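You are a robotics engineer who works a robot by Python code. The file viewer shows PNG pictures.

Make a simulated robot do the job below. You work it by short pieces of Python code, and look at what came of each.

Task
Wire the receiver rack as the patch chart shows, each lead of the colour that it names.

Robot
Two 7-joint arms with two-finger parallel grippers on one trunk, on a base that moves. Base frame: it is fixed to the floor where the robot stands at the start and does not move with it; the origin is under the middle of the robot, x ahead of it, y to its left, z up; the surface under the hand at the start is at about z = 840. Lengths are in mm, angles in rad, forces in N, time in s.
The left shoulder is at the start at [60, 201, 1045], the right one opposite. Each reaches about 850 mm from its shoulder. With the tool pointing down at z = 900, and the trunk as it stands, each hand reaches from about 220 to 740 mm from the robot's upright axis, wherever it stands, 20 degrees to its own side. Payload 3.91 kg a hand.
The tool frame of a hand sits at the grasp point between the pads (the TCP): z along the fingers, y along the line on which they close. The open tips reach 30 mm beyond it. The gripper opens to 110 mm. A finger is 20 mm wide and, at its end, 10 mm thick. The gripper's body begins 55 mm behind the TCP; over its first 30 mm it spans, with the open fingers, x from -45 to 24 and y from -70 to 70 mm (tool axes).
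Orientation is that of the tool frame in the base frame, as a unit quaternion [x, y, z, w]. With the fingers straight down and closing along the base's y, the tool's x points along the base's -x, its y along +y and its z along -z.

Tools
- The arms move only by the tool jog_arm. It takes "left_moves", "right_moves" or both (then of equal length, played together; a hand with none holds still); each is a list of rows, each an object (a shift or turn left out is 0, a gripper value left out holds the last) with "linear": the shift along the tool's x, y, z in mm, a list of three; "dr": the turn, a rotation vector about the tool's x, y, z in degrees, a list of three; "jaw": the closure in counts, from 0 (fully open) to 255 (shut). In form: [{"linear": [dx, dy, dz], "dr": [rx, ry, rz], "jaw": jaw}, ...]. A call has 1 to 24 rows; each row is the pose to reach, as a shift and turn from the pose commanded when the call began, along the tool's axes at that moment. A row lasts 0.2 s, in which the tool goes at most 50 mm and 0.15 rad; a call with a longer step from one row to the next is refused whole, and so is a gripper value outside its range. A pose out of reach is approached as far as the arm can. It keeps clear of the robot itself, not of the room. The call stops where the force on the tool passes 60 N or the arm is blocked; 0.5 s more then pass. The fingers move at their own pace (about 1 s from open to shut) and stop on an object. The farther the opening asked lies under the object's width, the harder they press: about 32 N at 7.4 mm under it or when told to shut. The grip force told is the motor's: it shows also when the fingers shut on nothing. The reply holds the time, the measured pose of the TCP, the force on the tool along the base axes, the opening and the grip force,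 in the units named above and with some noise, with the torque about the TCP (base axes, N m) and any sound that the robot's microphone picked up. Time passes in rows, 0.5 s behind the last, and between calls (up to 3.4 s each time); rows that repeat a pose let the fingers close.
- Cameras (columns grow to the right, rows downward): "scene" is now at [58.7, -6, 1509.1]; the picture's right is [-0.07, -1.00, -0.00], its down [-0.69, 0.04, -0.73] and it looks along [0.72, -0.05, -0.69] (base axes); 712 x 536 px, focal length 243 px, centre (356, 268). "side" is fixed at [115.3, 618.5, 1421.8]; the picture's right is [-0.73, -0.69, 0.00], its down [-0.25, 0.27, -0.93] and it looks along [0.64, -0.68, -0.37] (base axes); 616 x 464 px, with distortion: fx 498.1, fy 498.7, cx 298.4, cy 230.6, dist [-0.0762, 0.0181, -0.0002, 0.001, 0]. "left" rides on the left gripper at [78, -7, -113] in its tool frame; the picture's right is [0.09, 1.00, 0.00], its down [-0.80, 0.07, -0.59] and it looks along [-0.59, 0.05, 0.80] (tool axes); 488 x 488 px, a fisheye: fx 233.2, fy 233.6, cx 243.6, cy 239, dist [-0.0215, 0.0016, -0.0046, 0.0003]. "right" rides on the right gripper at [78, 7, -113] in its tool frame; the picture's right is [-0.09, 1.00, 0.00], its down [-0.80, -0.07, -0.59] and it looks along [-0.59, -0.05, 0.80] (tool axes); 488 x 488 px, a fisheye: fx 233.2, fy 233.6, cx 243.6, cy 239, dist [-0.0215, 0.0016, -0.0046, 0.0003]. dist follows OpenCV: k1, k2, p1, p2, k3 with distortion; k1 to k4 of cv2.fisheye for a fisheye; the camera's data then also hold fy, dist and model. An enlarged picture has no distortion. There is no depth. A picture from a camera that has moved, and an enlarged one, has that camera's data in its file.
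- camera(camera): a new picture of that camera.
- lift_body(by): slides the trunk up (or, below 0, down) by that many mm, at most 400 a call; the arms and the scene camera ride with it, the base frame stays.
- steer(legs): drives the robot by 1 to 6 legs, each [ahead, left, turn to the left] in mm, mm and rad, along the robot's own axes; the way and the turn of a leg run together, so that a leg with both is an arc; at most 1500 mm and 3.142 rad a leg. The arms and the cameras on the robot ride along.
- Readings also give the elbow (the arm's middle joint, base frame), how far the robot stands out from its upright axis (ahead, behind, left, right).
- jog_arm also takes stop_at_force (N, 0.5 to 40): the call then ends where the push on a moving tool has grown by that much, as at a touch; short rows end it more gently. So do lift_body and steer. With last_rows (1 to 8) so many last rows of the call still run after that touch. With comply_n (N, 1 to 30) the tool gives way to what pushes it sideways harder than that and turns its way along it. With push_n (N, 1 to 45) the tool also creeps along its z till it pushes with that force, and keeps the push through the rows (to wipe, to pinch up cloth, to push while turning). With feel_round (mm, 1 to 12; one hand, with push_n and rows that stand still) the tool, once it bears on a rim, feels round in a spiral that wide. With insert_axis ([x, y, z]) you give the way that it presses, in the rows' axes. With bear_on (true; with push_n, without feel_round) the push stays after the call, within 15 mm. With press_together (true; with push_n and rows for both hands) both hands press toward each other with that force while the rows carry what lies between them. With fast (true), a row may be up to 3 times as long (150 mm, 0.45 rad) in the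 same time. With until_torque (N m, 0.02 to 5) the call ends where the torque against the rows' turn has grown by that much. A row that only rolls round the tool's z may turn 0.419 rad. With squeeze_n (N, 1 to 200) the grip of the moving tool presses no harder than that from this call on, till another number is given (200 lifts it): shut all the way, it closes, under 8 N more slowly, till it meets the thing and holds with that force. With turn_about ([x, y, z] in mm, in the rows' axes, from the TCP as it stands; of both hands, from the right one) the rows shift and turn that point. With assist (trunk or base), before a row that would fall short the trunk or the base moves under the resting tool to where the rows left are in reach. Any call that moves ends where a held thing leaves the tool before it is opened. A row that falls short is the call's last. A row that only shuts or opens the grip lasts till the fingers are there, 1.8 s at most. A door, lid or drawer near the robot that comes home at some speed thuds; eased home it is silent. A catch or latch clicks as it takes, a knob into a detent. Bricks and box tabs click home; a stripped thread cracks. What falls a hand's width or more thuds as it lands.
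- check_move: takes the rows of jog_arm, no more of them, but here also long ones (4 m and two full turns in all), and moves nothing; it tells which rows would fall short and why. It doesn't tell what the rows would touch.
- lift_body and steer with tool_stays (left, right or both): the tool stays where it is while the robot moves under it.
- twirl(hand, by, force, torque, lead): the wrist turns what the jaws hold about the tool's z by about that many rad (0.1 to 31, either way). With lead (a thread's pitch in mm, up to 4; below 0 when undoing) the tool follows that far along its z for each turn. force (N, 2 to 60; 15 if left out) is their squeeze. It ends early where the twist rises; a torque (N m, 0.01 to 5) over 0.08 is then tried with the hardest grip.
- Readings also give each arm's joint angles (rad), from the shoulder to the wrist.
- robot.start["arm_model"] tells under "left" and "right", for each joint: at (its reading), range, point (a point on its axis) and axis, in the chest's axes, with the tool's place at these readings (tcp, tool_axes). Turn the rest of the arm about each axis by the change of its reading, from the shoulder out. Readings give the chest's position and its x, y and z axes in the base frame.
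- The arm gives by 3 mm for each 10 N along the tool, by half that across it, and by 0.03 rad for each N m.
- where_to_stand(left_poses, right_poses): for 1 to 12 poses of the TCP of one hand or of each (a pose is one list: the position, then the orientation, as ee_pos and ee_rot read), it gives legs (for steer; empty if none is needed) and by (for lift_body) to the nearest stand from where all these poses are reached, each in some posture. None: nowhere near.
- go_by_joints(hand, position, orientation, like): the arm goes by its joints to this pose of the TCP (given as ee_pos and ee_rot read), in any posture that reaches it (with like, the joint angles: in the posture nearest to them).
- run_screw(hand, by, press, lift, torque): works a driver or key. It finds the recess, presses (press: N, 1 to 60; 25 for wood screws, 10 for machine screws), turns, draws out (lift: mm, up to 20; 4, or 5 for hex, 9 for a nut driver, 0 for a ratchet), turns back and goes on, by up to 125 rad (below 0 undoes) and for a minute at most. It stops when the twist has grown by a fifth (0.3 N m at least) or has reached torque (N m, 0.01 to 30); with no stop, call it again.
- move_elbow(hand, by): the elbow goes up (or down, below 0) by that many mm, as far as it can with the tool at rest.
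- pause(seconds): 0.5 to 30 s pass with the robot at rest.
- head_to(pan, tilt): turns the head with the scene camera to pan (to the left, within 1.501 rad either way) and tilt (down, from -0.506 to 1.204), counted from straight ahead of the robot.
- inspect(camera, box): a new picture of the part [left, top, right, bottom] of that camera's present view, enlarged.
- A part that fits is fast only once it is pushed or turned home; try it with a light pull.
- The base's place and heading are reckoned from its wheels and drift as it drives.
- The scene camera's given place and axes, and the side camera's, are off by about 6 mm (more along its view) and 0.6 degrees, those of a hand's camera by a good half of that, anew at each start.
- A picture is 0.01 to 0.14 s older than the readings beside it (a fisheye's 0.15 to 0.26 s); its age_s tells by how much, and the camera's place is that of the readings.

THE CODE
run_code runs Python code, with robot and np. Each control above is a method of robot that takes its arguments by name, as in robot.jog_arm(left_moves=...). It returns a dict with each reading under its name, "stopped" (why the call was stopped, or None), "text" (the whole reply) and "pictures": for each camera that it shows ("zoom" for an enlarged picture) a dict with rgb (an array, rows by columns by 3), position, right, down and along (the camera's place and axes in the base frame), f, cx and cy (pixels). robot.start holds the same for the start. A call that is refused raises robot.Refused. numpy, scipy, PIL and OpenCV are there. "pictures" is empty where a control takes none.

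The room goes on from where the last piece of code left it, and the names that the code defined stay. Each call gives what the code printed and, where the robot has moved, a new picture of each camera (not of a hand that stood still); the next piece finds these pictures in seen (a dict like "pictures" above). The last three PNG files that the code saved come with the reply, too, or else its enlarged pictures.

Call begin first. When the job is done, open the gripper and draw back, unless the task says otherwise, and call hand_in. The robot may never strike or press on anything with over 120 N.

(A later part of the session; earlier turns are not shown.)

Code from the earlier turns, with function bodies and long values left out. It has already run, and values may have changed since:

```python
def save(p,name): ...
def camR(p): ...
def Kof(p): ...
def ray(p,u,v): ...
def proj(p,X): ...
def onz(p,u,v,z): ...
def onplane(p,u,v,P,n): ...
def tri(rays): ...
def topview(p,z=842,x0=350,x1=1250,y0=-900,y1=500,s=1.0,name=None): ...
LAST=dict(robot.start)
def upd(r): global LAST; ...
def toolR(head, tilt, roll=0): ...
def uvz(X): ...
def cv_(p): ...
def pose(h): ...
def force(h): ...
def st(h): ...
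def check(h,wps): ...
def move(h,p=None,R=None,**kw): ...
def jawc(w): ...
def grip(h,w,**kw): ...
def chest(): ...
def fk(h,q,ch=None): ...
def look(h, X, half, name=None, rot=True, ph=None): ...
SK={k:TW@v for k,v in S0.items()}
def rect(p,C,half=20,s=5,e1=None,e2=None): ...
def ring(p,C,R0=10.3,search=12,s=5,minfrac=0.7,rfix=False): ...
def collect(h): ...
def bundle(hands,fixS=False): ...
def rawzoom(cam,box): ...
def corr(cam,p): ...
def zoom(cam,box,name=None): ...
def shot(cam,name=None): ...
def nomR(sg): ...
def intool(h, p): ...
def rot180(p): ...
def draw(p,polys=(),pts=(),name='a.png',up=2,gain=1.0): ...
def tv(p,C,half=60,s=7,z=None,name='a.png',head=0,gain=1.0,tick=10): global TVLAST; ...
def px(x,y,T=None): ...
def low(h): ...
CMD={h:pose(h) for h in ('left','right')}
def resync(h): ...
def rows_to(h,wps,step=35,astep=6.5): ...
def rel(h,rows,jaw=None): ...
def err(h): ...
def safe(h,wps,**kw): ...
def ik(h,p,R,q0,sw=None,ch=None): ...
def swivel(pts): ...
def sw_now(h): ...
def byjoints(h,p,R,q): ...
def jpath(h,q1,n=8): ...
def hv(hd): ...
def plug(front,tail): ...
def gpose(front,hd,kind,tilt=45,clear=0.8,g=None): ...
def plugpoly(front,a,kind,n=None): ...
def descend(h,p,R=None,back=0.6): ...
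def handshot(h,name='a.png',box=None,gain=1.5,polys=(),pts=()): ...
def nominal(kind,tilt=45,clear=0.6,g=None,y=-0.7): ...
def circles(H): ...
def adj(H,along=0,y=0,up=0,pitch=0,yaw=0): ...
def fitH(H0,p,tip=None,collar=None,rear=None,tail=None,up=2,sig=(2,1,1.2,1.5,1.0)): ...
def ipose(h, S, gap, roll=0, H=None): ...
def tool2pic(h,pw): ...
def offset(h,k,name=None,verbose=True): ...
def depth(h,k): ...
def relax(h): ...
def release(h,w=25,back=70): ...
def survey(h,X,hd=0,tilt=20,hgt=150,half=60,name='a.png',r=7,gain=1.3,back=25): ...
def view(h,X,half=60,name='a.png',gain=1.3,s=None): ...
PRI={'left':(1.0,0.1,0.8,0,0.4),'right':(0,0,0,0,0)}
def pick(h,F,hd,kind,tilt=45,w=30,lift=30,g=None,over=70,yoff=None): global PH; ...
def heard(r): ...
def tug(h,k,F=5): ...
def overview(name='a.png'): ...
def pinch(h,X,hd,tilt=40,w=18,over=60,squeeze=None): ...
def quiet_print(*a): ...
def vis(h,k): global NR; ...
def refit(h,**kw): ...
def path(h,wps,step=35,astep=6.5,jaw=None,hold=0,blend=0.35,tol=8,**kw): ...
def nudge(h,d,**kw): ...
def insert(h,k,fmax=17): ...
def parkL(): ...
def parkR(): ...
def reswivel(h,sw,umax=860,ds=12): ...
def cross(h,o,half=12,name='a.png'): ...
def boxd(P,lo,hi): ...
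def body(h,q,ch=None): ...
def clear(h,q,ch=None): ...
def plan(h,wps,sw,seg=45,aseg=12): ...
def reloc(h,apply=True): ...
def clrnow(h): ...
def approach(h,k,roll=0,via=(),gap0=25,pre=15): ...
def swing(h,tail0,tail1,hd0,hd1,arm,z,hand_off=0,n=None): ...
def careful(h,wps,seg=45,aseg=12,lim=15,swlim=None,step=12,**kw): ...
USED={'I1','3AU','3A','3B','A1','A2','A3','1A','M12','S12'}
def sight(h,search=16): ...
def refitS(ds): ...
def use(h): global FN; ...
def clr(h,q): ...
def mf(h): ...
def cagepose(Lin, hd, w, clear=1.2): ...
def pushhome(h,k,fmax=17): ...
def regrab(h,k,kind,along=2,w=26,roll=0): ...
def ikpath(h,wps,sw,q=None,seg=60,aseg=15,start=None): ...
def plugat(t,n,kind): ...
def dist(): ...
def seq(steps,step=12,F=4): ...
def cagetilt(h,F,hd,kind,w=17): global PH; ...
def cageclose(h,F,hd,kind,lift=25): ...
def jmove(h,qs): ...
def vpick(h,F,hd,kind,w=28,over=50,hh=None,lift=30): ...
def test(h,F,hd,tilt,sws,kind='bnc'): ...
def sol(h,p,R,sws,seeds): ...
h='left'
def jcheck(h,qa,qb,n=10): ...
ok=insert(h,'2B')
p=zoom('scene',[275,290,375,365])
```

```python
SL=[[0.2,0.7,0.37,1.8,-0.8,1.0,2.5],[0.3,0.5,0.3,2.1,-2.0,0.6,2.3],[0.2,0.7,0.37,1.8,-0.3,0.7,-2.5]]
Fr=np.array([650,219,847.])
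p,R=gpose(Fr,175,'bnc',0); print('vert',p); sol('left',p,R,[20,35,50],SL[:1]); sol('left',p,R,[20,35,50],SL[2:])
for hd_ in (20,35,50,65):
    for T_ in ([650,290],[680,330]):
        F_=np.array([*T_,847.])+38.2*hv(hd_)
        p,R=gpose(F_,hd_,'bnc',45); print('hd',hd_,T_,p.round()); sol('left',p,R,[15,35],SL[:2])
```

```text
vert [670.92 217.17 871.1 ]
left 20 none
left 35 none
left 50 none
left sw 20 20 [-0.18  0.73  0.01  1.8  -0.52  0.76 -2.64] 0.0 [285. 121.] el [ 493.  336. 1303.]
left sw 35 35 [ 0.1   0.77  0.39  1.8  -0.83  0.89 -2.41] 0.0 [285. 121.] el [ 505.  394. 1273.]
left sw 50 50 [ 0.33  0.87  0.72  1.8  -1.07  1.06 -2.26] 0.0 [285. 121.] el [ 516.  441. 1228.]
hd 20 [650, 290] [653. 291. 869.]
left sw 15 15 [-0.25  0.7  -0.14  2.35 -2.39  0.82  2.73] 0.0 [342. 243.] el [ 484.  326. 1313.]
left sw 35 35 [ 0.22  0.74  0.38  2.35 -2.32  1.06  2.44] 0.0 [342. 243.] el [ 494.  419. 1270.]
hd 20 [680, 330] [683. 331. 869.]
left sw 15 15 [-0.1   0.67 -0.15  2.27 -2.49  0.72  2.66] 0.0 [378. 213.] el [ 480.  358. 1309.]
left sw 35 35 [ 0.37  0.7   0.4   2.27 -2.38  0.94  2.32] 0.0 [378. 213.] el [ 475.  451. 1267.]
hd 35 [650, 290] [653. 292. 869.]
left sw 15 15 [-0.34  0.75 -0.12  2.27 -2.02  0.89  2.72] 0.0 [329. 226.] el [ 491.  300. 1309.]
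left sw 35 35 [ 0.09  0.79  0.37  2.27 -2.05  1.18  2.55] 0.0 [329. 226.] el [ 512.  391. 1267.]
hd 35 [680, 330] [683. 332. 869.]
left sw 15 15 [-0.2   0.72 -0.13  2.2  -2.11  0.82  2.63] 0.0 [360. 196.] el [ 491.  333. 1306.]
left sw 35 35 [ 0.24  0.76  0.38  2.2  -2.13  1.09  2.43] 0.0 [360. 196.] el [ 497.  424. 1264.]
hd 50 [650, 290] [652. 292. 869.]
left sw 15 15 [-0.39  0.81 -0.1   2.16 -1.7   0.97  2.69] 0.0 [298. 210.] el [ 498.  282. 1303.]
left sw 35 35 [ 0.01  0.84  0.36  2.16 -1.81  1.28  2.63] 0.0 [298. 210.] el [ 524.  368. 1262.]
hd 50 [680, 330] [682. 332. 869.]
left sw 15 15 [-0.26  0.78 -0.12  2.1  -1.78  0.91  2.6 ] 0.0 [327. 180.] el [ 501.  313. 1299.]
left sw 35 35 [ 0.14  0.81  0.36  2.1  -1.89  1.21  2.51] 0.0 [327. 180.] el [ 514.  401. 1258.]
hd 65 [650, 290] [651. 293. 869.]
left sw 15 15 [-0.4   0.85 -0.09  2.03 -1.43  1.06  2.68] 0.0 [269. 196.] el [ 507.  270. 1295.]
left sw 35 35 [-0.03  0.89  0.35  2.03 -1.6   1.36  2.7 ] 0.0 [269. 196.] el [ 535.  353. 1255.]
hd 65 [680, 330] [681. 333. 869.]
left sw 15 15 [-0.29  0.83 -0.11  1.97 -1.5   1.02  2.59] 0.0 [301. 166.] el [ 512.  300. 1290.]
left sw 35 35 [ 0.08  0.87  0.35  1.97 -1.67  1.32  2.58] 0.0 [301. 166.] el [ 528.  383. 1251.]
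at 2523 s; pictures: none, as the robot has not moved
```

```python
SR=[[0.3,1.0,-0.3,1.5,0.6,1.0,-2.0],[0.3,1.0,-0.3,1.5,0.6,1.0,0.5],[0.3,1.0,-0.3,1.8,1.5,0.6,-1.0]]
p,R=gpose(Fr,175,'bnc',0); print('vert',p); sol('right',p,R,[-20,-35,-50],SR[:1])
for hd_ in (45,60,75,90):
    for T_ in ([630,280],):
        F_=np.array([*T_,847.])+38.2*hv(hd_)
        for tl in (0,45):
            p,R=gpose(F_,hd_,'bnc',tl); print('hd',hd_,tl,T_,p.round()); sol('right',p,R,[-25,-45],SR[1:])
use('right'); p,R=ipose('right',SK['2A'],0,H=adj(nominal('bnc',45,y=0),*PRI['right'])); print(p); sol('right',p,R,[-20,-35],[[0.3,1.0,-0.3,1.5,1.5,0.9,-1.0]]); use('left')
print(st('right'))
```

```text
vert [670.92 217.17 871.1 ]
right sw -20 -20 [-0.63  1.13  0.09  1.3  -0.42  0.98 -2.09] 0.0 [240. 121.] el [ 523.    4. 1249.]
right sw -35 -35 [-0.46  1.16  0.37  1.3  -0.71  1.07 -1.93] 0.0 [190. 121.] el [ 553.  -30. 1225.]
right sw -50 -50 [-0.32  1.24  0.63  1.3  -0.97  1.2  -1.81] 0.0 [143. 121.] el [ 578.  -58. 1191.]
hd 45 0 [630, 280] [642. 292. 871.]
right sw -25 -25 [-0.71  1.26  0.2   1.13 -0.5   1.09  0.32] 0.0 [253. 184.] el [ 519.   45. 1222.]
right sw -45 -45 [-0.53  1.32  0.55  1.13 -0.86  1.21  0.49] 0.0 [194. 184.] el [ 557.   13. 1187.]
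hd 45 45 [630, 280] [632. 282. 869.]
right sw -25 -25 [-0.63  1.07  0.21  1.85  0.77 -0.48 -1.01] 0.0 [249. 235.] el [ 514.   -6. 1264.]
right sw -45 -45 [-0.36  1.17  0.55  1.85  0.88 -0.69 -1.37] 0.0 [162. 235.] el [ 567.  -58. 1213.]
hd 60 0 [630, 280] [639. 295. 871.]
right sw -25 -25 [-0.71  1.26  0.21  1.13 -0.5   1.08  0.07] 0.0 [255. 184.] el [ 518.   47. 1222.]
right sw -45 -45 [-0.54  1.32  0.55  1.13 -0.86  1.21  0.24] 0.0 [196. 184.] el [ 556.   15. 1187.]
hd 60 45 [630, 280] [632. 283. 869.]
right sw -25 -25 [-0.55  1.05  0.19  1.83  0.38 -0.26 -0.89] 0.0 [232. 221.] el [ 524.  -28. 1263.]
right sw -45 -45 [-0.28  1.14  0.54  1.83  0.84 -0.43 -1.6 ] 0.0 [150. 221.] el [ 572.  -84. 1212.]
hd 75 0 [630, 280] [634. 297. 871.]
right sw -25 -25 [-0.72  1.26  0.21  1.14 -0.5   1.08 -0.18] 0.0 [257. 190.] el [ 516.   48. 1223.]
right sw -45 -45 [-0.54  1.32  0.56  1.14 -0.86  1.2  -0.01] 0.0 [198. 190.] el [ 555.   16. 1188.]
hd 75 45 [630, 280] [631. 283. 869.]
right sw -25 -25 [-0.49  1.05  0.17  1.77 -1.05 -0.11  0.27] 0.0 [216. 209.] el [ 534.  -43. 1258.]
right sw -45 -45 [-0.22  1.14  0.53  1.77  1.21 -0.18 -2.2 ] 0.0 [140. 209.] el [ 575. -101. 1208.]
hd 90 0 [630, 280] [630. 297. 871.]
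right sw -25 -25 [-0.72  1.25  0.21  1.15 -0.5   1.07 -0.43] 0.0 [259. 200.] el [ 515.   48. 1225.]
right sw -45 -45 [-0.55  1.32  0.56  1.15 -0.86  1.2  -0.26] 0.0 [199. 200.] el [ 554.   16. 1189.]
hd 90 45 [630, 280] [630. 283. 869.]
right sw -25 -25 [-0.45  1.07  0.15  1.66  0.92  0.3  -1.93] 0.0 [199. 200.] el [ 543.  -49. 1248.]
right sw -45 -45 [-0.19  1.15  0.52  1.66 -0.33  0.21 -0.88] 0.0 [132. 200.] el [ 579. -107. 1200.]
[ 866.27   63.53 1047.86]
right sw -20 -20 [-0.43  0.77  0.03  1.38  2.01 -0.64 -2.01] 0.0 [134.  63.] el [ 489. -107. 1314.]
right sw -35 -35 [-0.21  0.8   0.39  1.38  1.75 -0.81 -1.93] 0.0 [134.  63.] el [ 514. -149. 1290.]
right p=[ 489.32 -429.64 1220.8 ] z=[ 0.34 -0.06 -0.94] y=[ 0.17  0.99 -0.  ] F=[0.75 0.7  0.5 ] w=25.1 gf=0.1 q=[-0.37 -0.39 -0.71  1.42 -0.49  1.51 -0.34] el=[ 156.51 -268.56 1331.5 ] stop=None
at 2523 s; pictures: none, as the robot has not moved
```

```python
r=careful('left',[(np.array([640,620,1160.]),toolR(20,15))],stop_at_force=4,step=25)
h='right'; use(h)
qa,e=ik(h,np.array([640,-120,1200.]),toolR(30,10),[-0.2,0.3,0.2,1.4,-0.4,1.4,0.0],-30); print(qa,e)
qb,e=ik(h,np.array([670,100,1100.]),toolR(120,5),[-0.4,0.8,0.3,1.3,-0.5,1.2,-1.2],-30); print(qb,e)
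qc,e=ik(h,np.array([665,215,990.]),toolR(175,0),[-0.5,1.0,0.3,1.3,-0.6,1.1,-2.0],-30); print(qc,e)
jcheck(h,LAST['right_joint angles'],qa,6); jcheck(h,qa,qb,4); jcheck(h,qb,qc,4)
```

```text
left p=[ 639.65  619.45 1159.7 ] z=[ 0.24  0.09 -0.97] y=[-0.34  0.94  0.  ] F=[-0.12 -0.34 -0.4 ] w=24.1 gf=0.0 q=[ 0.71  0.19  0.23  1.19 -0.3   1.34 -0.19] el=[ 319.07  440.14 1349.3 ] stop=None 25 chart 534(0) rack 350(5)
[-0.11  0.1   0.19  1.47 -0.31  1.5  -0.23] 0.00016175034732697016
[-0.4   0.63  0.31  1.31 -0.37  1.45 -1.32] 0.0001269600810555441
[-0.56  0.96  0.32  1.24 -0.53  1.28 -2.03] 0.00012802928193570017
0.0 [ 488. -429. 1223.] [ 0.34 -0.06 -0.94] [304. 495.] el [ 159. -267. 1331.] zmin 1268
0.2 [ 527. -383. 1238.] [ 0.33 -0.06 -0.94] [286. 454.] el [ 181. -257. 1344.] zmin 1281
0.3 [ 563. -333. 1244.] [ 0.32 -0.06 -0.95] [267. 415.] el [ 206. -249. 1355.] zmin 1285
0.5 [ 593. -280. 1241.] [ 0.29 -0.03 -0.96] [245. 382.] el [ 231. -241. 1363.] zmin 1283
0.7 [ 616. -226. 1231.] [ 0.26 -0.   -0.97] [218. 352.] el [ 257. -235. 1368.] zmin 1275
0.8 [ 632. -173. 1217.] [ 0.21  0.04 -0.98] [191. 313.] el [ 284. -230. 1371.] zmin 1263
1.0 [ 640. -120. 1200.] [ 0.15  0.09 -0.98] [165. 280.] el [ 312. -227. 1370.] zmin 1250
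0.0 [ 640. -120. 1200.] [ 0.15  0.09 -0.98] [165. 280.] el [ 312. -227. 1370.] zmin 1250
0.2 [ 661.  -69. 1180.] [ 0.1   0.09 -0.99] [140. 241.] el [ 354. -214. 1367.] zmin 1229
0.5 [ 673.  -14. 1156.] [ 0.06  0.09 -0.99] [141. 213.] el [ 394. -194. 1360.] zmin 1206
0.8 [ 676.   43. 1130.] [ 0.01  0.09 -1.  ] [148. 192.] el [ 429. -167. 1350.] zmin 1180
1.0 [ 670.  100. 1100.] [-0.04  0.08 -1.  ] [167. 182.] el [ 459. -135. 1336.] zmin 1152
0.0 [ 670.  100. 1100.] [-0.04  0.08 -1.  ] [167. 182.] el [ 459. -135. 1336.] zmin 1152
0.2 [ 674.  129. 1074.] [-0.03  0.05 -1.  ] [192. 174.] el [ 476. -113. 1326.] zmin 1126
0.5 [ 674.  158. 1048.] [-0.02  0.03 -1.  ] [229. 151.] el [ 490.  -90. 1314.] zmin 1099
0.8 [ 671.  187. 1019.] [-0.01  0.02 -1.  ] [256. 135.] el [ 501.  -65. 1300.] zmin 1072
1.0 [665. 215. 990.] [-0.  0. -1.] [250. 131.] el [ 510.  -40. 1285.] zmin 1043
at 2535 s; pictures: scene, left, side
```

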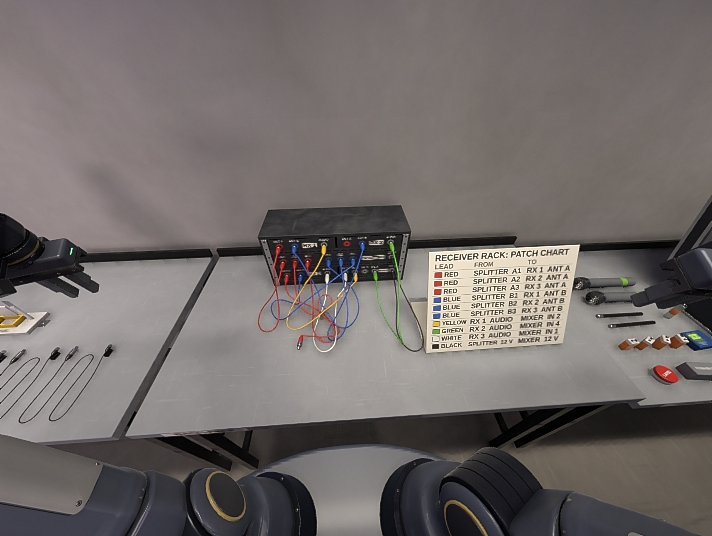

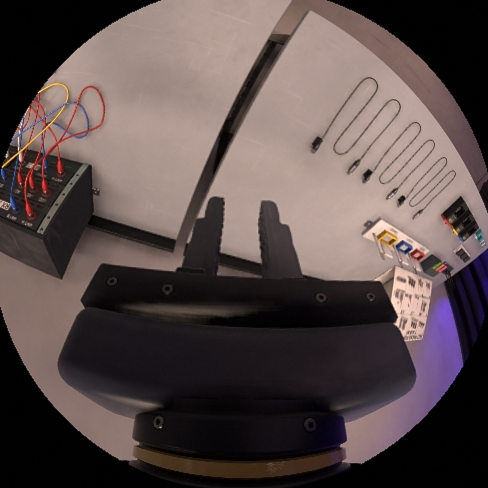

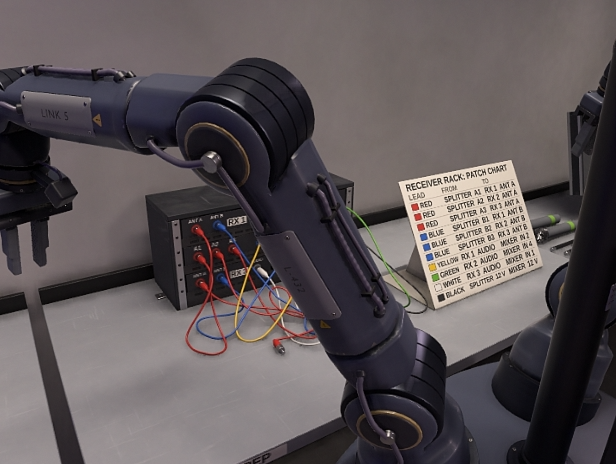

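```python
ok=jmove(h,[qa,qb,qc]); resync(h); print(ok,st(h),sw_now(h))
if ok:
    ok=careful(h,[(np.array([660,215,945.]),toolR(175,0))],stop_at_force=3)
    view(h,np.array([668,215,847.]),50,'a.png')
```

```text
[ 640. -120. 1200.] [165. 280.] zmin 1200.0
  dq 0.04
[ 671.  101. 1100.] [168. 181.] zmin 1100.0
  dq 0.01
[666. 216. 989.] [249. 129.] zmin 989.0
  dq 0.02
True right p=[666.34 217.52 989.2 ] z=[-0.  0. -1.] y=[-0.08 -1.   -0.  ] F=[-0.68 -0.58 -0.9 ] w=25.1 gf=0.0 q=[-0.55  0.96  0.34  1.24 -0.54  1.29 -2.02] el=[ 512.28  -42.   1282.  ] stop=None -31.069891013756074
right p=[658.63 213.74 944.3 ] z=[ 0. -0. -1.] y=[-0.09 -1.    0.  ] F=[-0.27 -0.17  0.5 ] w=25.1 gf=0.1 q=[-0.54  1.    0.32  1.33 -0.57  1.16 -1.98] el=[ 519.    -40.83 1272.2 ] stop=None -30 chart 236(1) rack 138(7)
at 2544 s; pictures: scene, right, side, a.png
```

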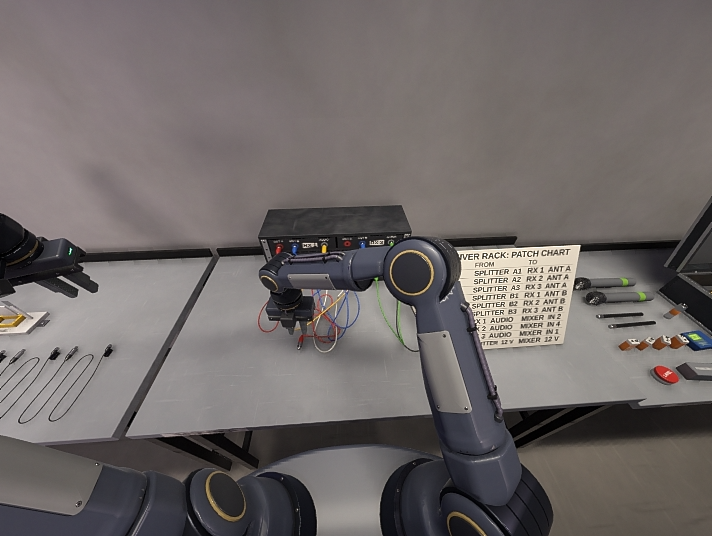

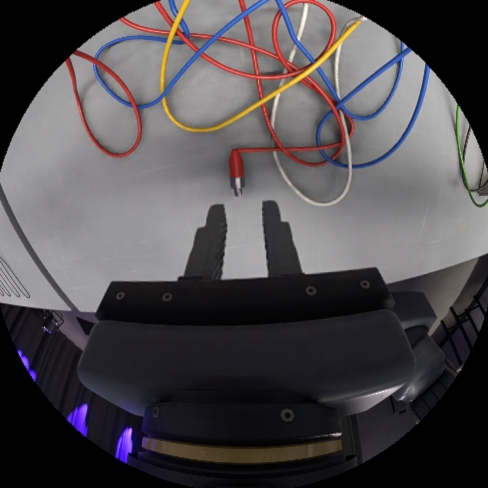

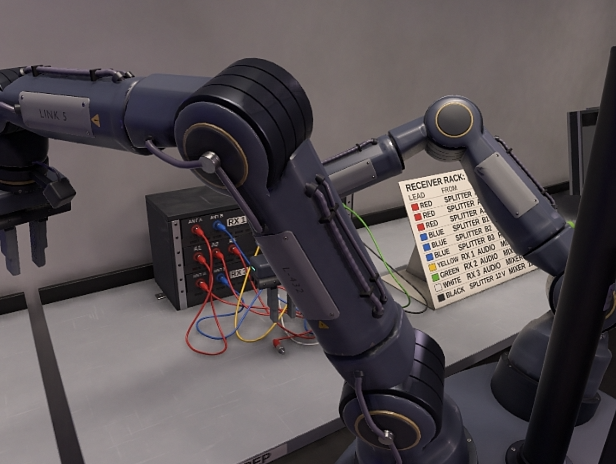

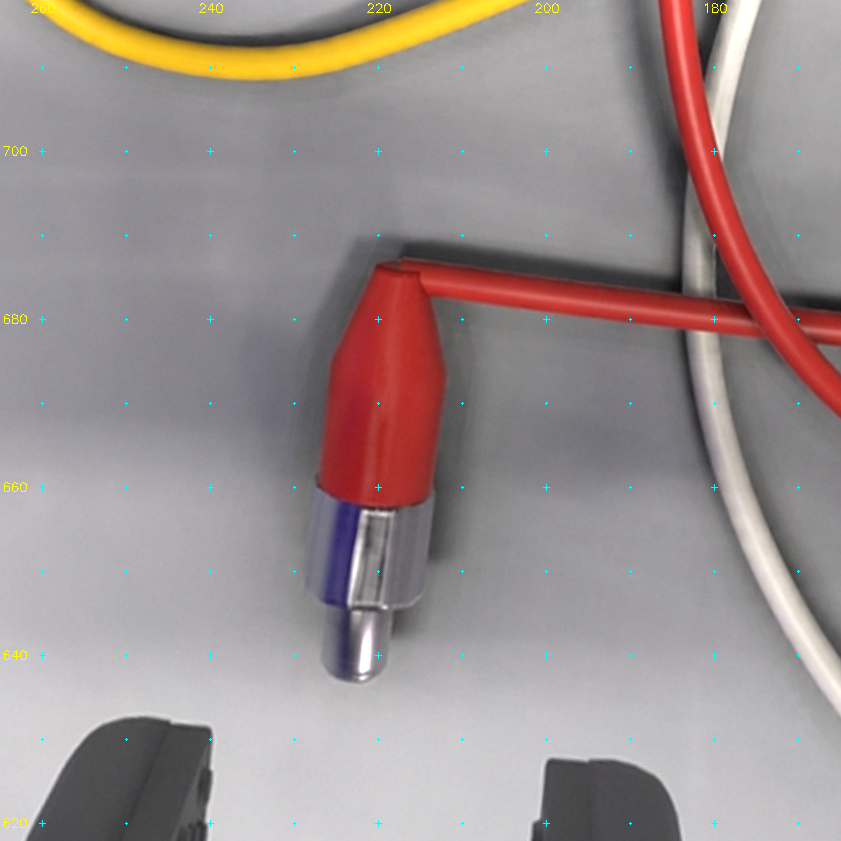

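```python
F,hd=plugat((398,267),(355,675),'bnc'); T=px(398,267); F2=T+38.2*hv(hd); print(F2)
ok=vpick(h,F2+3*hv(hd),hd,'bnc',w=24,over=45,lift=12); print(ok)
PH=handshot(h,'b.png',box=[184,140,304,260])
```

```text
F [647.3 221.7 847. ] hd 174.0 len 48.8
[648.22 221.62 847.  ]
STOPPED stopped in row 10 (right hand): the force on the tool changed by as much as
touch 839.4
width 13.0
right p=[667.43 219.34 884.3 ] z=[ 0. -0. -1.] y=[-0.1  -0.99  0.  ] F=[ 0.29 -0.34  1.2 ] w=13.0 gf=32.0 q=[-0.53  1.12  0.28  1.32 -0.61  1.06 -1.96] el=[ 540.9   -19.59 1239.8 ] stop=None -30
True
at 2551 s; pictures: scene, right, side, a.png, b.png
```

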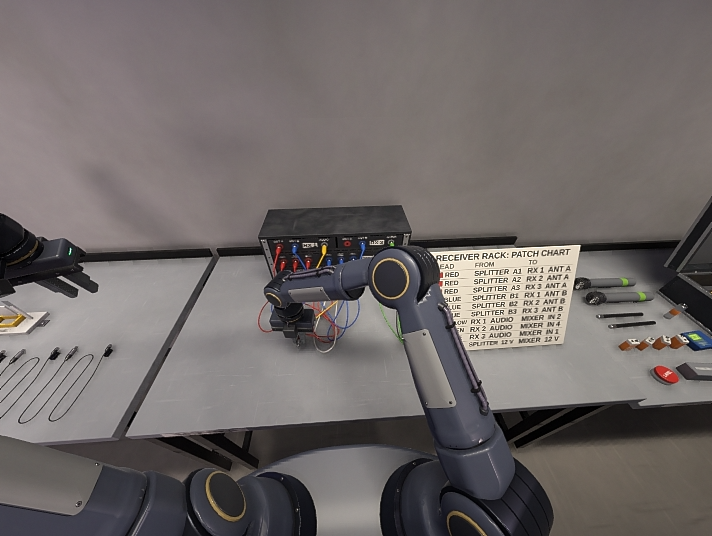

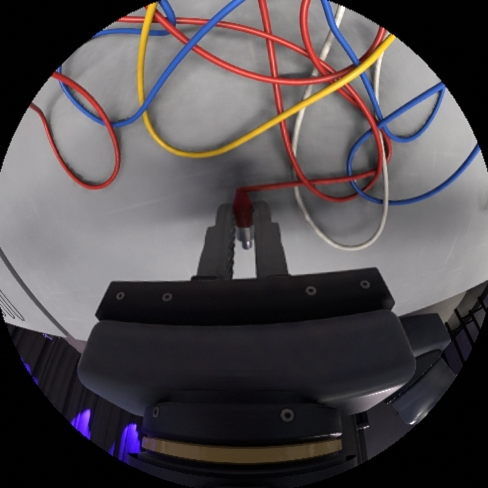

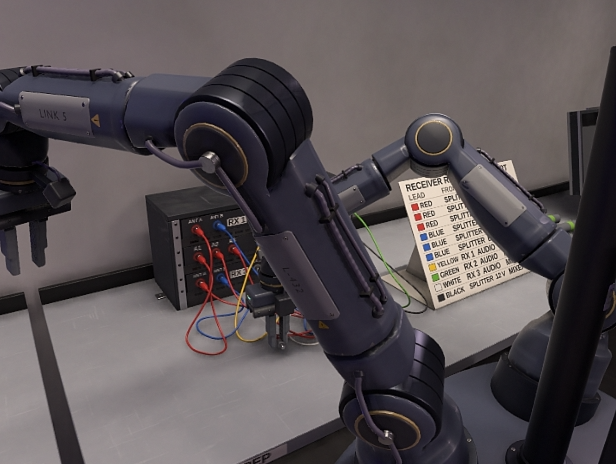

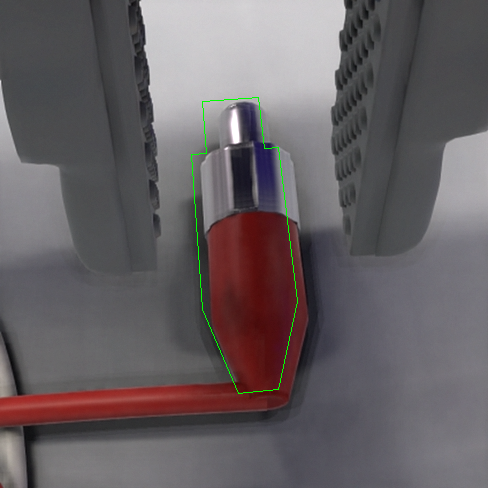

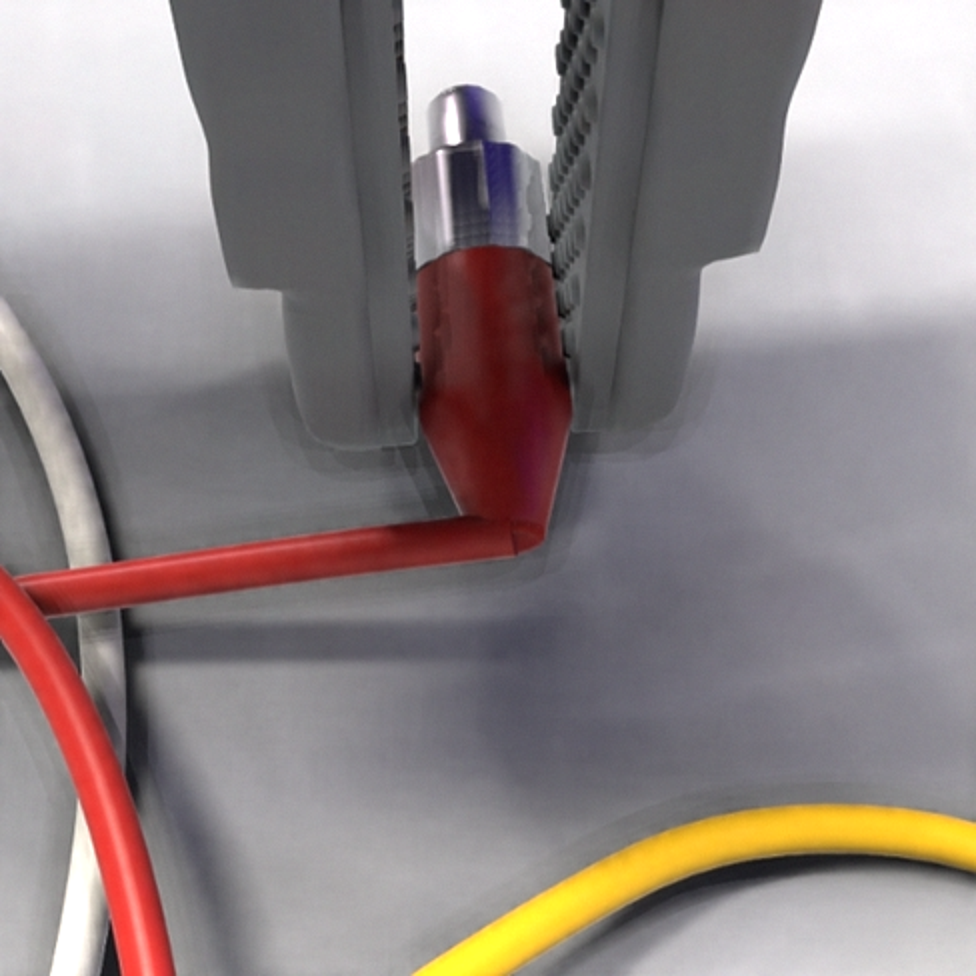

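```python
T1=np.array([620,250.]); hd1=40
w=swing(h,T[:2],T1,hd,hd1,20.2,CMD[h][0][2])
q=ikpath(h,w,-30)
F1=np.array([*T1,847.])+38.2*hv(hd1)
for t in (0,10,20,30,38,45):
    p,R=gpose(F1,hd1,'bnc',t); q,e=ik(h,p,R,q,-35); print(t,q.round(2),round(e,1))
r=safe(h,w,step=6,astep=4,stop_at_force=3,hold=2); print(st(h),sw_now(h))
overview('a.png')
```

```text
right end q [-0.62  1.17  0.3   1.28 -0.61  1.07  0.47] err 0.0 min clr [215. 133.]
0 [-0.56  1.2   0.39  1.29 -0.71  1.07  0.54] 0.0
10 [-0.53  1.12  0.4   1.49 -0.89  0.86  0.71] 0.0
20 [-0.5   1.07  0.42  1.65 -1.17  0.69  0.97] 0.0
30 [-0.48  1.04  0.42  1.79 -1.6   0.59  1.38] 0.0
38 [-0.47  1.05  0.41  1.89 -2.01  0.6   1.76] 0.0
45 [-0.46  1.07  0.4   1.96 -2.33  0.68  2.05] 0.0
right p=[635.27 262.63 883.3 ] z=[-0.  0. -1.] y=[-0.65  0.76  0.  ] F=[-0.24 -0.27  0.2 ] w=13.0 gf=32.2 q=[-0.9   1.15 -0.19  1.29 -0.08  0.97  0.15] el=[ 468.77   65.25 1263.7 ] stop=None -3.6624979438383933
at 2559 s; pictures: scene, right, side, a.png
```

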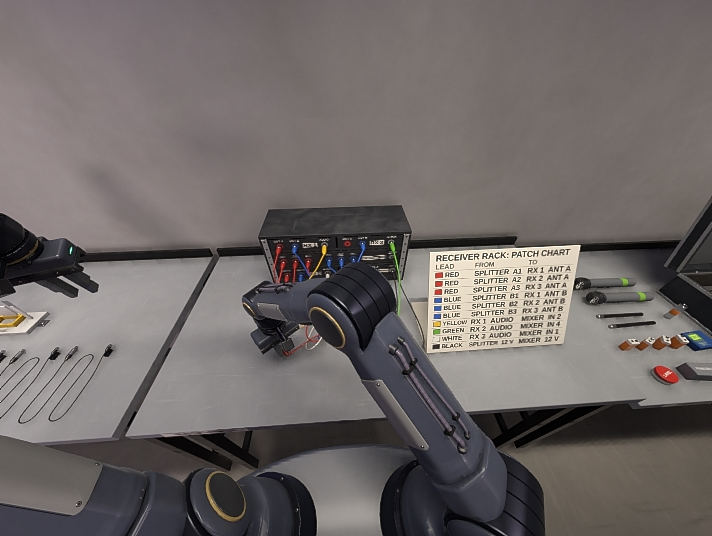

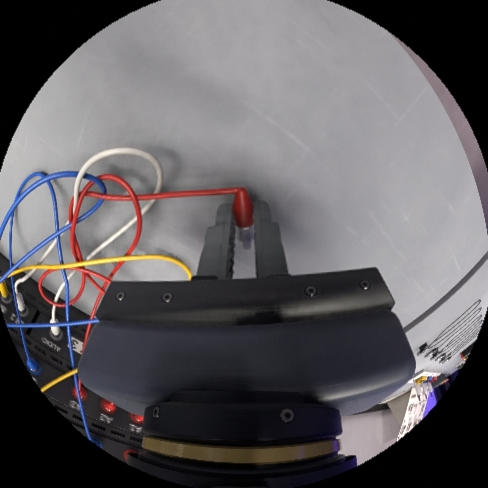

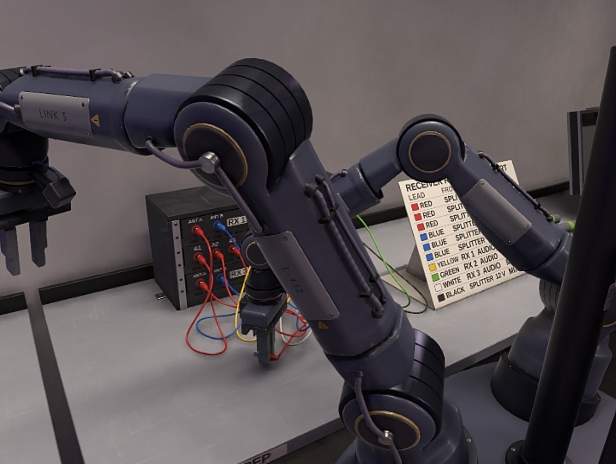

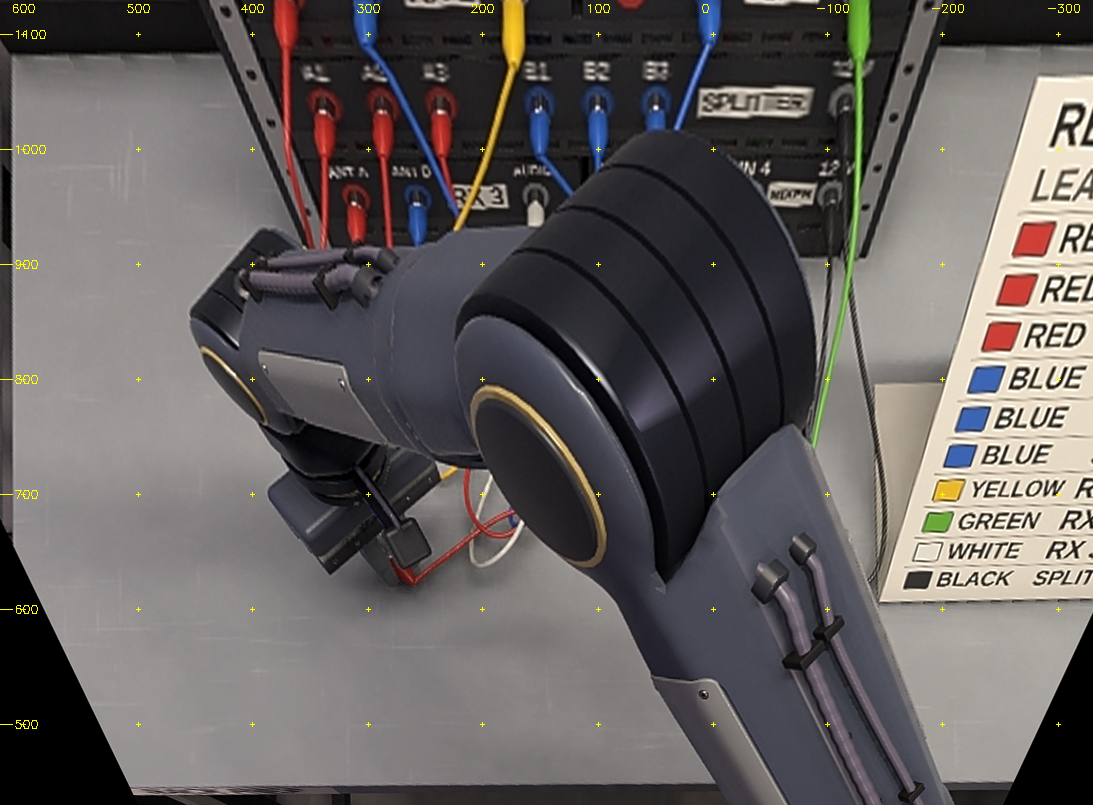

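```python
nudge(h,[0,0,18],step=6,stop_at_force=3)
reswivel(h,-36); resync(h)
T1=np.array([626,243.]); hd1=40
F1=np.array([*T1,847.])+38.2*hv(hd1)
pv,Rv=gpose(F1,hd1,'bnc',0); pv[:2]=T1+20.2*hv(hd1)[:2]
move(h,pv+[0,0,14],Rv,step=5,stop_at_force=3)
descend(h,pv,Rv,back=0.8); print(st(h),sw_now(h))
r=cagetilt(h,F1,hd1,'bnc')
```

```text
-16 [-0.78  1.11  0.04  1.27 -0.32  1.04  0.31] 0.0 dev 3.6
-27 [-0.66  1.13  0.25  1.27 -0.53  1.09  0.43] 0.0 dev 3.3
-36 [-0.56  1.16  0.42  1.27 -0.7   1.14  0.52] 0.0 dev 2.5
right p=[634.86 262.22 900.7 ] z=[-0.  0. -1.] y=[-0.65  0.76  0.  ] F=[0.24 0.68 0.4 ] w=13.0 gf=32.3 q=[-0.57  1.15  0.4   1.28 -0.68  1.13  0.51] el=[ 535.96   -4.33 1236.6 ] stop=None -35
STOPPED stopped in row 10 (right hand): the force on the tool changed by as much as
touch 839.8
right p=[641.55 255.65 871.8 ] z=[ 0. -0. -1.] y=[-0.64  0.77 -0.01] F=[0.19 0.05 0.2 ] w=13.0 gf=32.4 q=[-0.56  1.19  0.37  1.3  -0.7   1.07  0.52] el=[ 540.9     0.62 1226.9 ] stop=None -34.190263803664386
STOPPED stopped in row 17 (right hand): the force on the tool changed by as much as
right p=[632.29 247.35 870.9 ] z=[ 0.4   0.35 -0.85] y=[-0.65  0.76  0.  ] F=[-0.12 -0.34  0.6 ] w=17.0 gf=1.4 q=[-1.02  1.01 -0.31  1.84 -1.17  0.05  1.28] el=[ 424.61   53.9  1306.8 ] stop=stopped in row 17 (right hand): the force on the tool changed by as much as was asked; the commanded pose now lies on the row's line, as far along as the tool got 1 chart 293(6) rack 234(5) 840.1
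at 2572 s; pictures: scene, right, side, b.png
```

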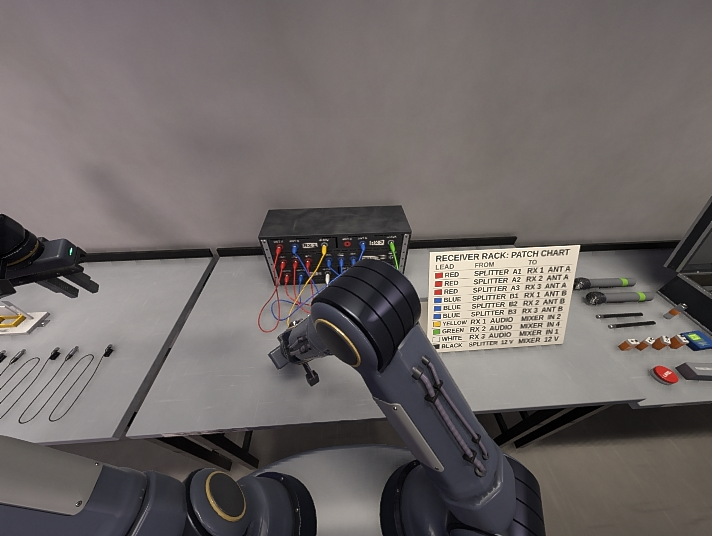

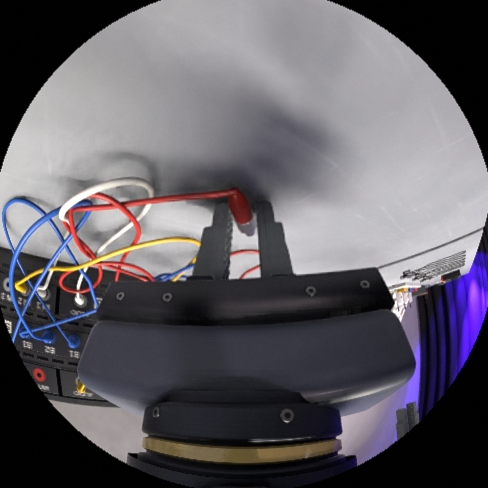

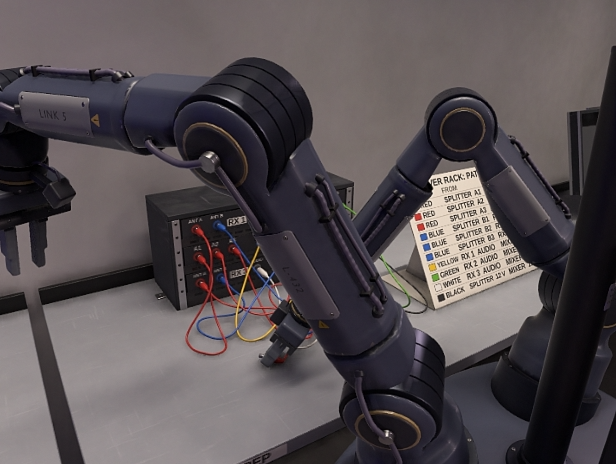

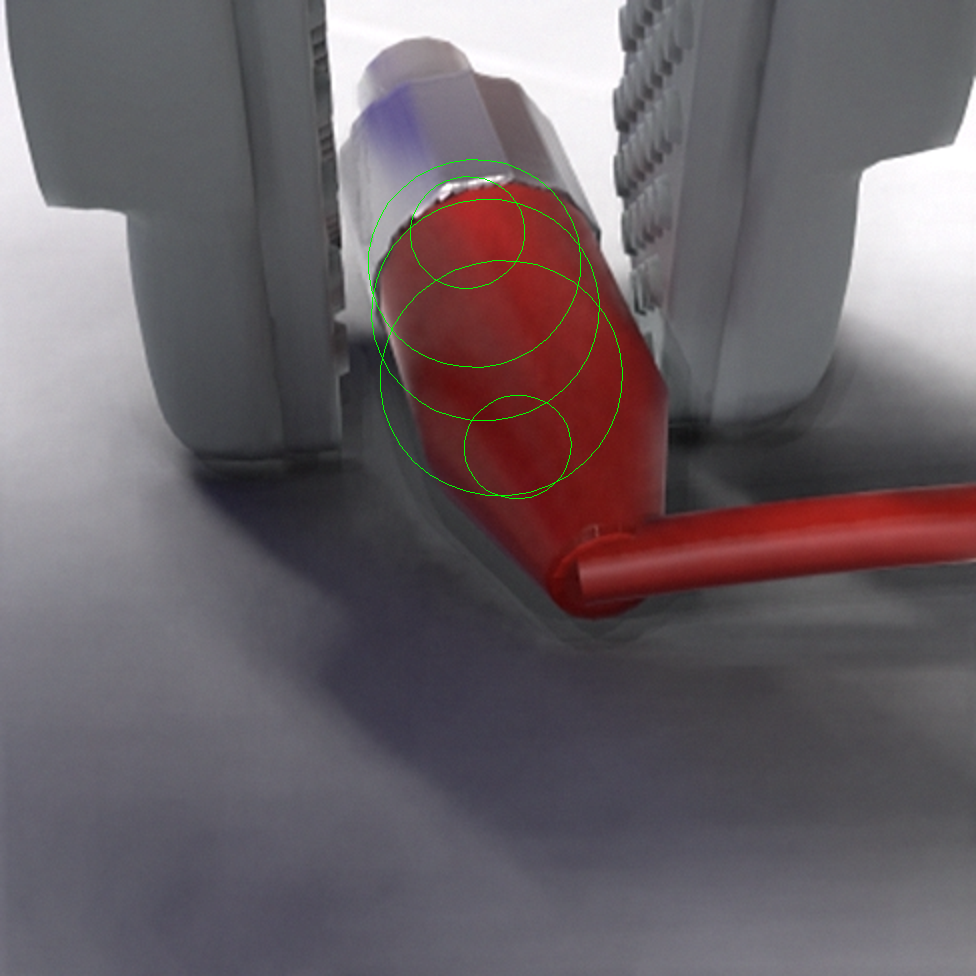

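```python
print(PRI)
resync(h); print(st(h),low(h))
R_=CMD[h][1]; tl=np.degrees(np.arccos(-R_[2,2])); print('tilt',tl)
H=adj(nominal('bnc',tl,y=0),*PRI[h])
PH=handshot(h,'b.png',polys=circles(H))
view(h,np.array([*T1,847.])+22*hv(hd1),45,'a.png')
```

```text
{'left': (1.0, 0.1, 0.8, 0, 0.4), 'right': (0.5, -0.3, 3.0, 0, 0)}
right p=[632.29 247.35 870.9 ] z=[ 0.4   0.35 -0.85] y=[-0.65  0.76  0.  ] F=[-0.12 -0.34  0.6 ] w=17.0 gf=1.4 q=[-1.02  1.01 -0.31  1.84 -1.17  0.05  1.28] el=[ 424.61   53.9  1306.8 ] stop=stopped in row 17 (right hand): the force on the tool changed by as much as was asked; the commanded pose now lies on the row's line, as far along as the tool got 840.116992732253
tilt 32.24248515300402
at 2572 s; pictures: b.png, a.png
```

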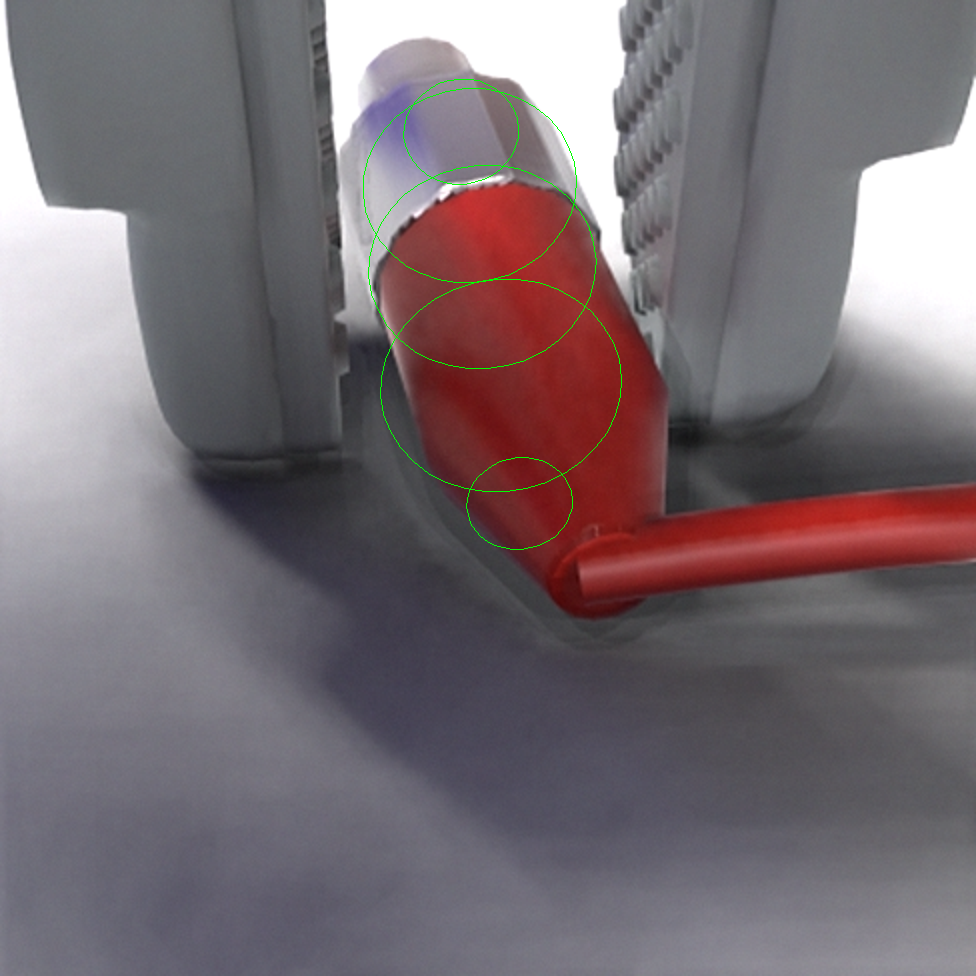

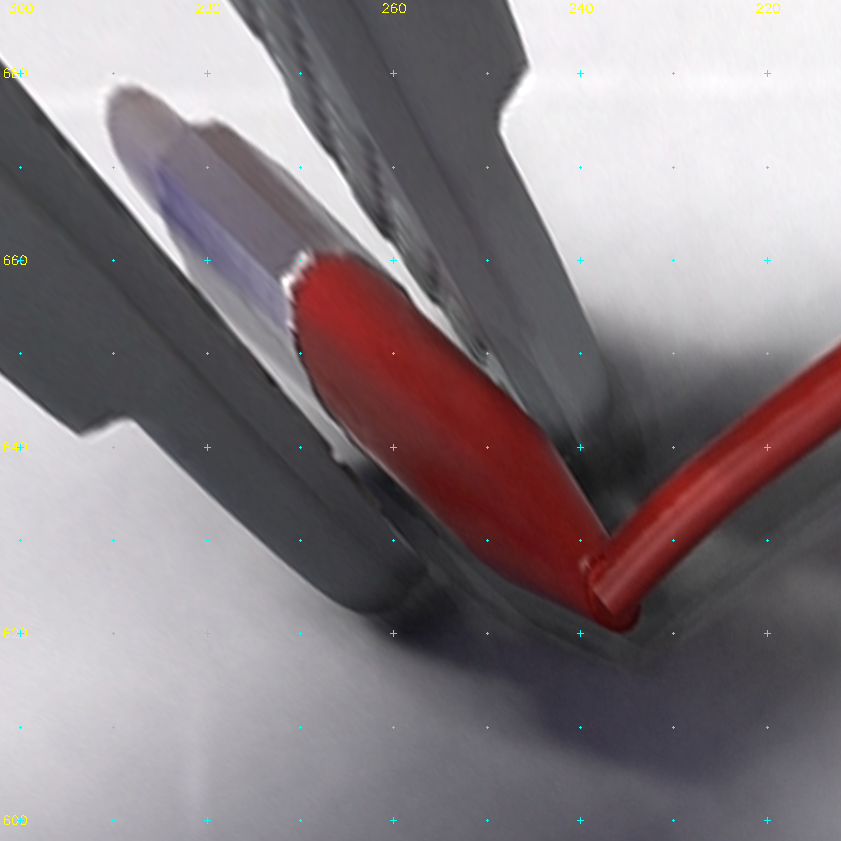

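```python
Hc=fitH(H,PH,tip=(418,38),collar=(450,72),rear=(490,178),tail=(600,575),sig=(4,3,1.5,6,10))
draw(PH,circles(Hc),name='b.png',gain=1.2)
p_,R_=CMD[h]; Fw=p_+R_@Hc['front']; aw=R_@Hc['a']; print(Fw,aw,np.degrees(np.arctan2(aw[1],aw[0])),np.degrees(np.arcsin(aw[2])))
```

```text
adj along,y,up,pitch,yaw [-1.4  -1.5  -0.94 10.31  8.04] res [ 0.95  0.47 -0.65 -0.21 -0.64 -0.49  0.31  0.18]
[654.49 267.73 852.28] [0.65 0.74 0.18] 48.34565084254121 10.24428576479205
at 2572 s; pictures: b.png
```

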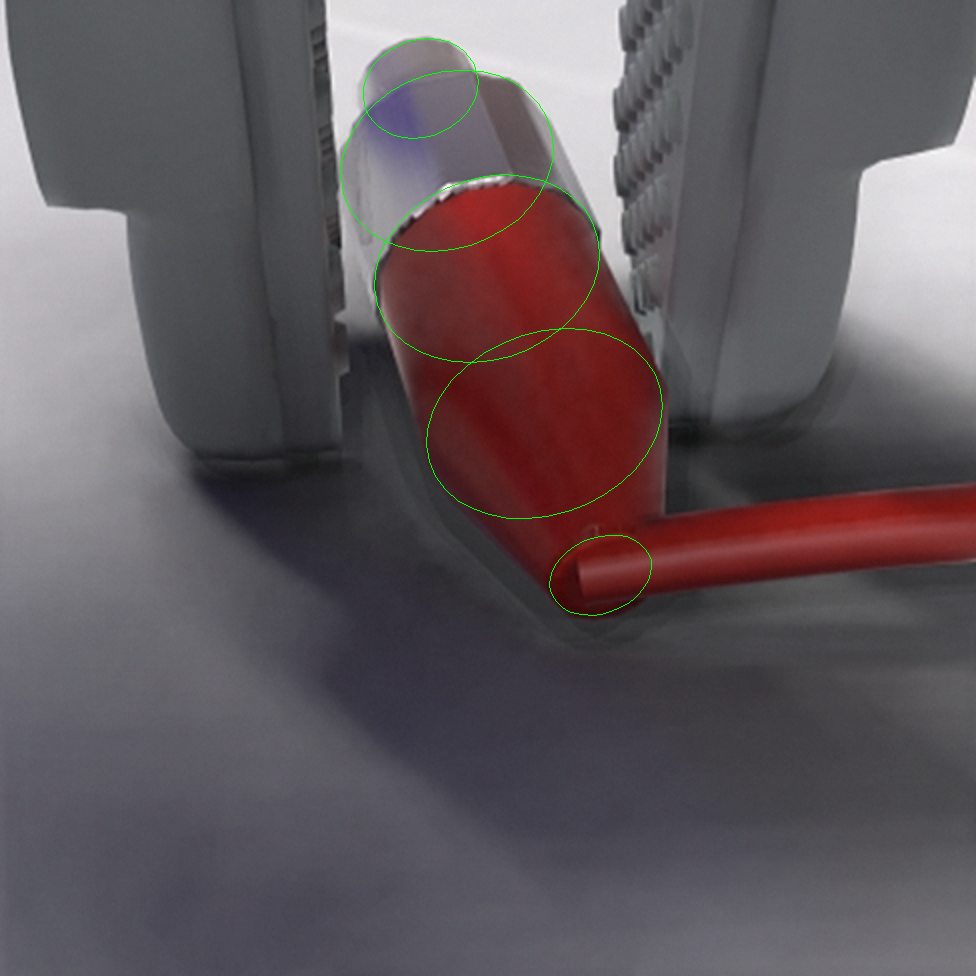

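```python
nudge(h,[0,0,1.5],step=1)
nudge(h,hv(-48)*16,step=2,stop_at_force=3,hold=2)
grip(h,19.5); resync(h); print(st(h),low(h))
PH=handshot(h,'b.png',polys=circles(H))
```

```text
right p=[640.14 234.47 872.4 ] z=[ 0.41  0.35 -0.84] y=[-0.64  0.77  0.01] F=[ 0.7   0.49 -0.6 ] w=18.8 gf=0.0 q=[-1.    0.99 -0.33  1.85 -1.15  0.01  1.24] el=[ 428.37   47.52 1308.2 ] stop=None 841.6320335194972
at 2578 s; pictures: scene, right, side, b.png
```

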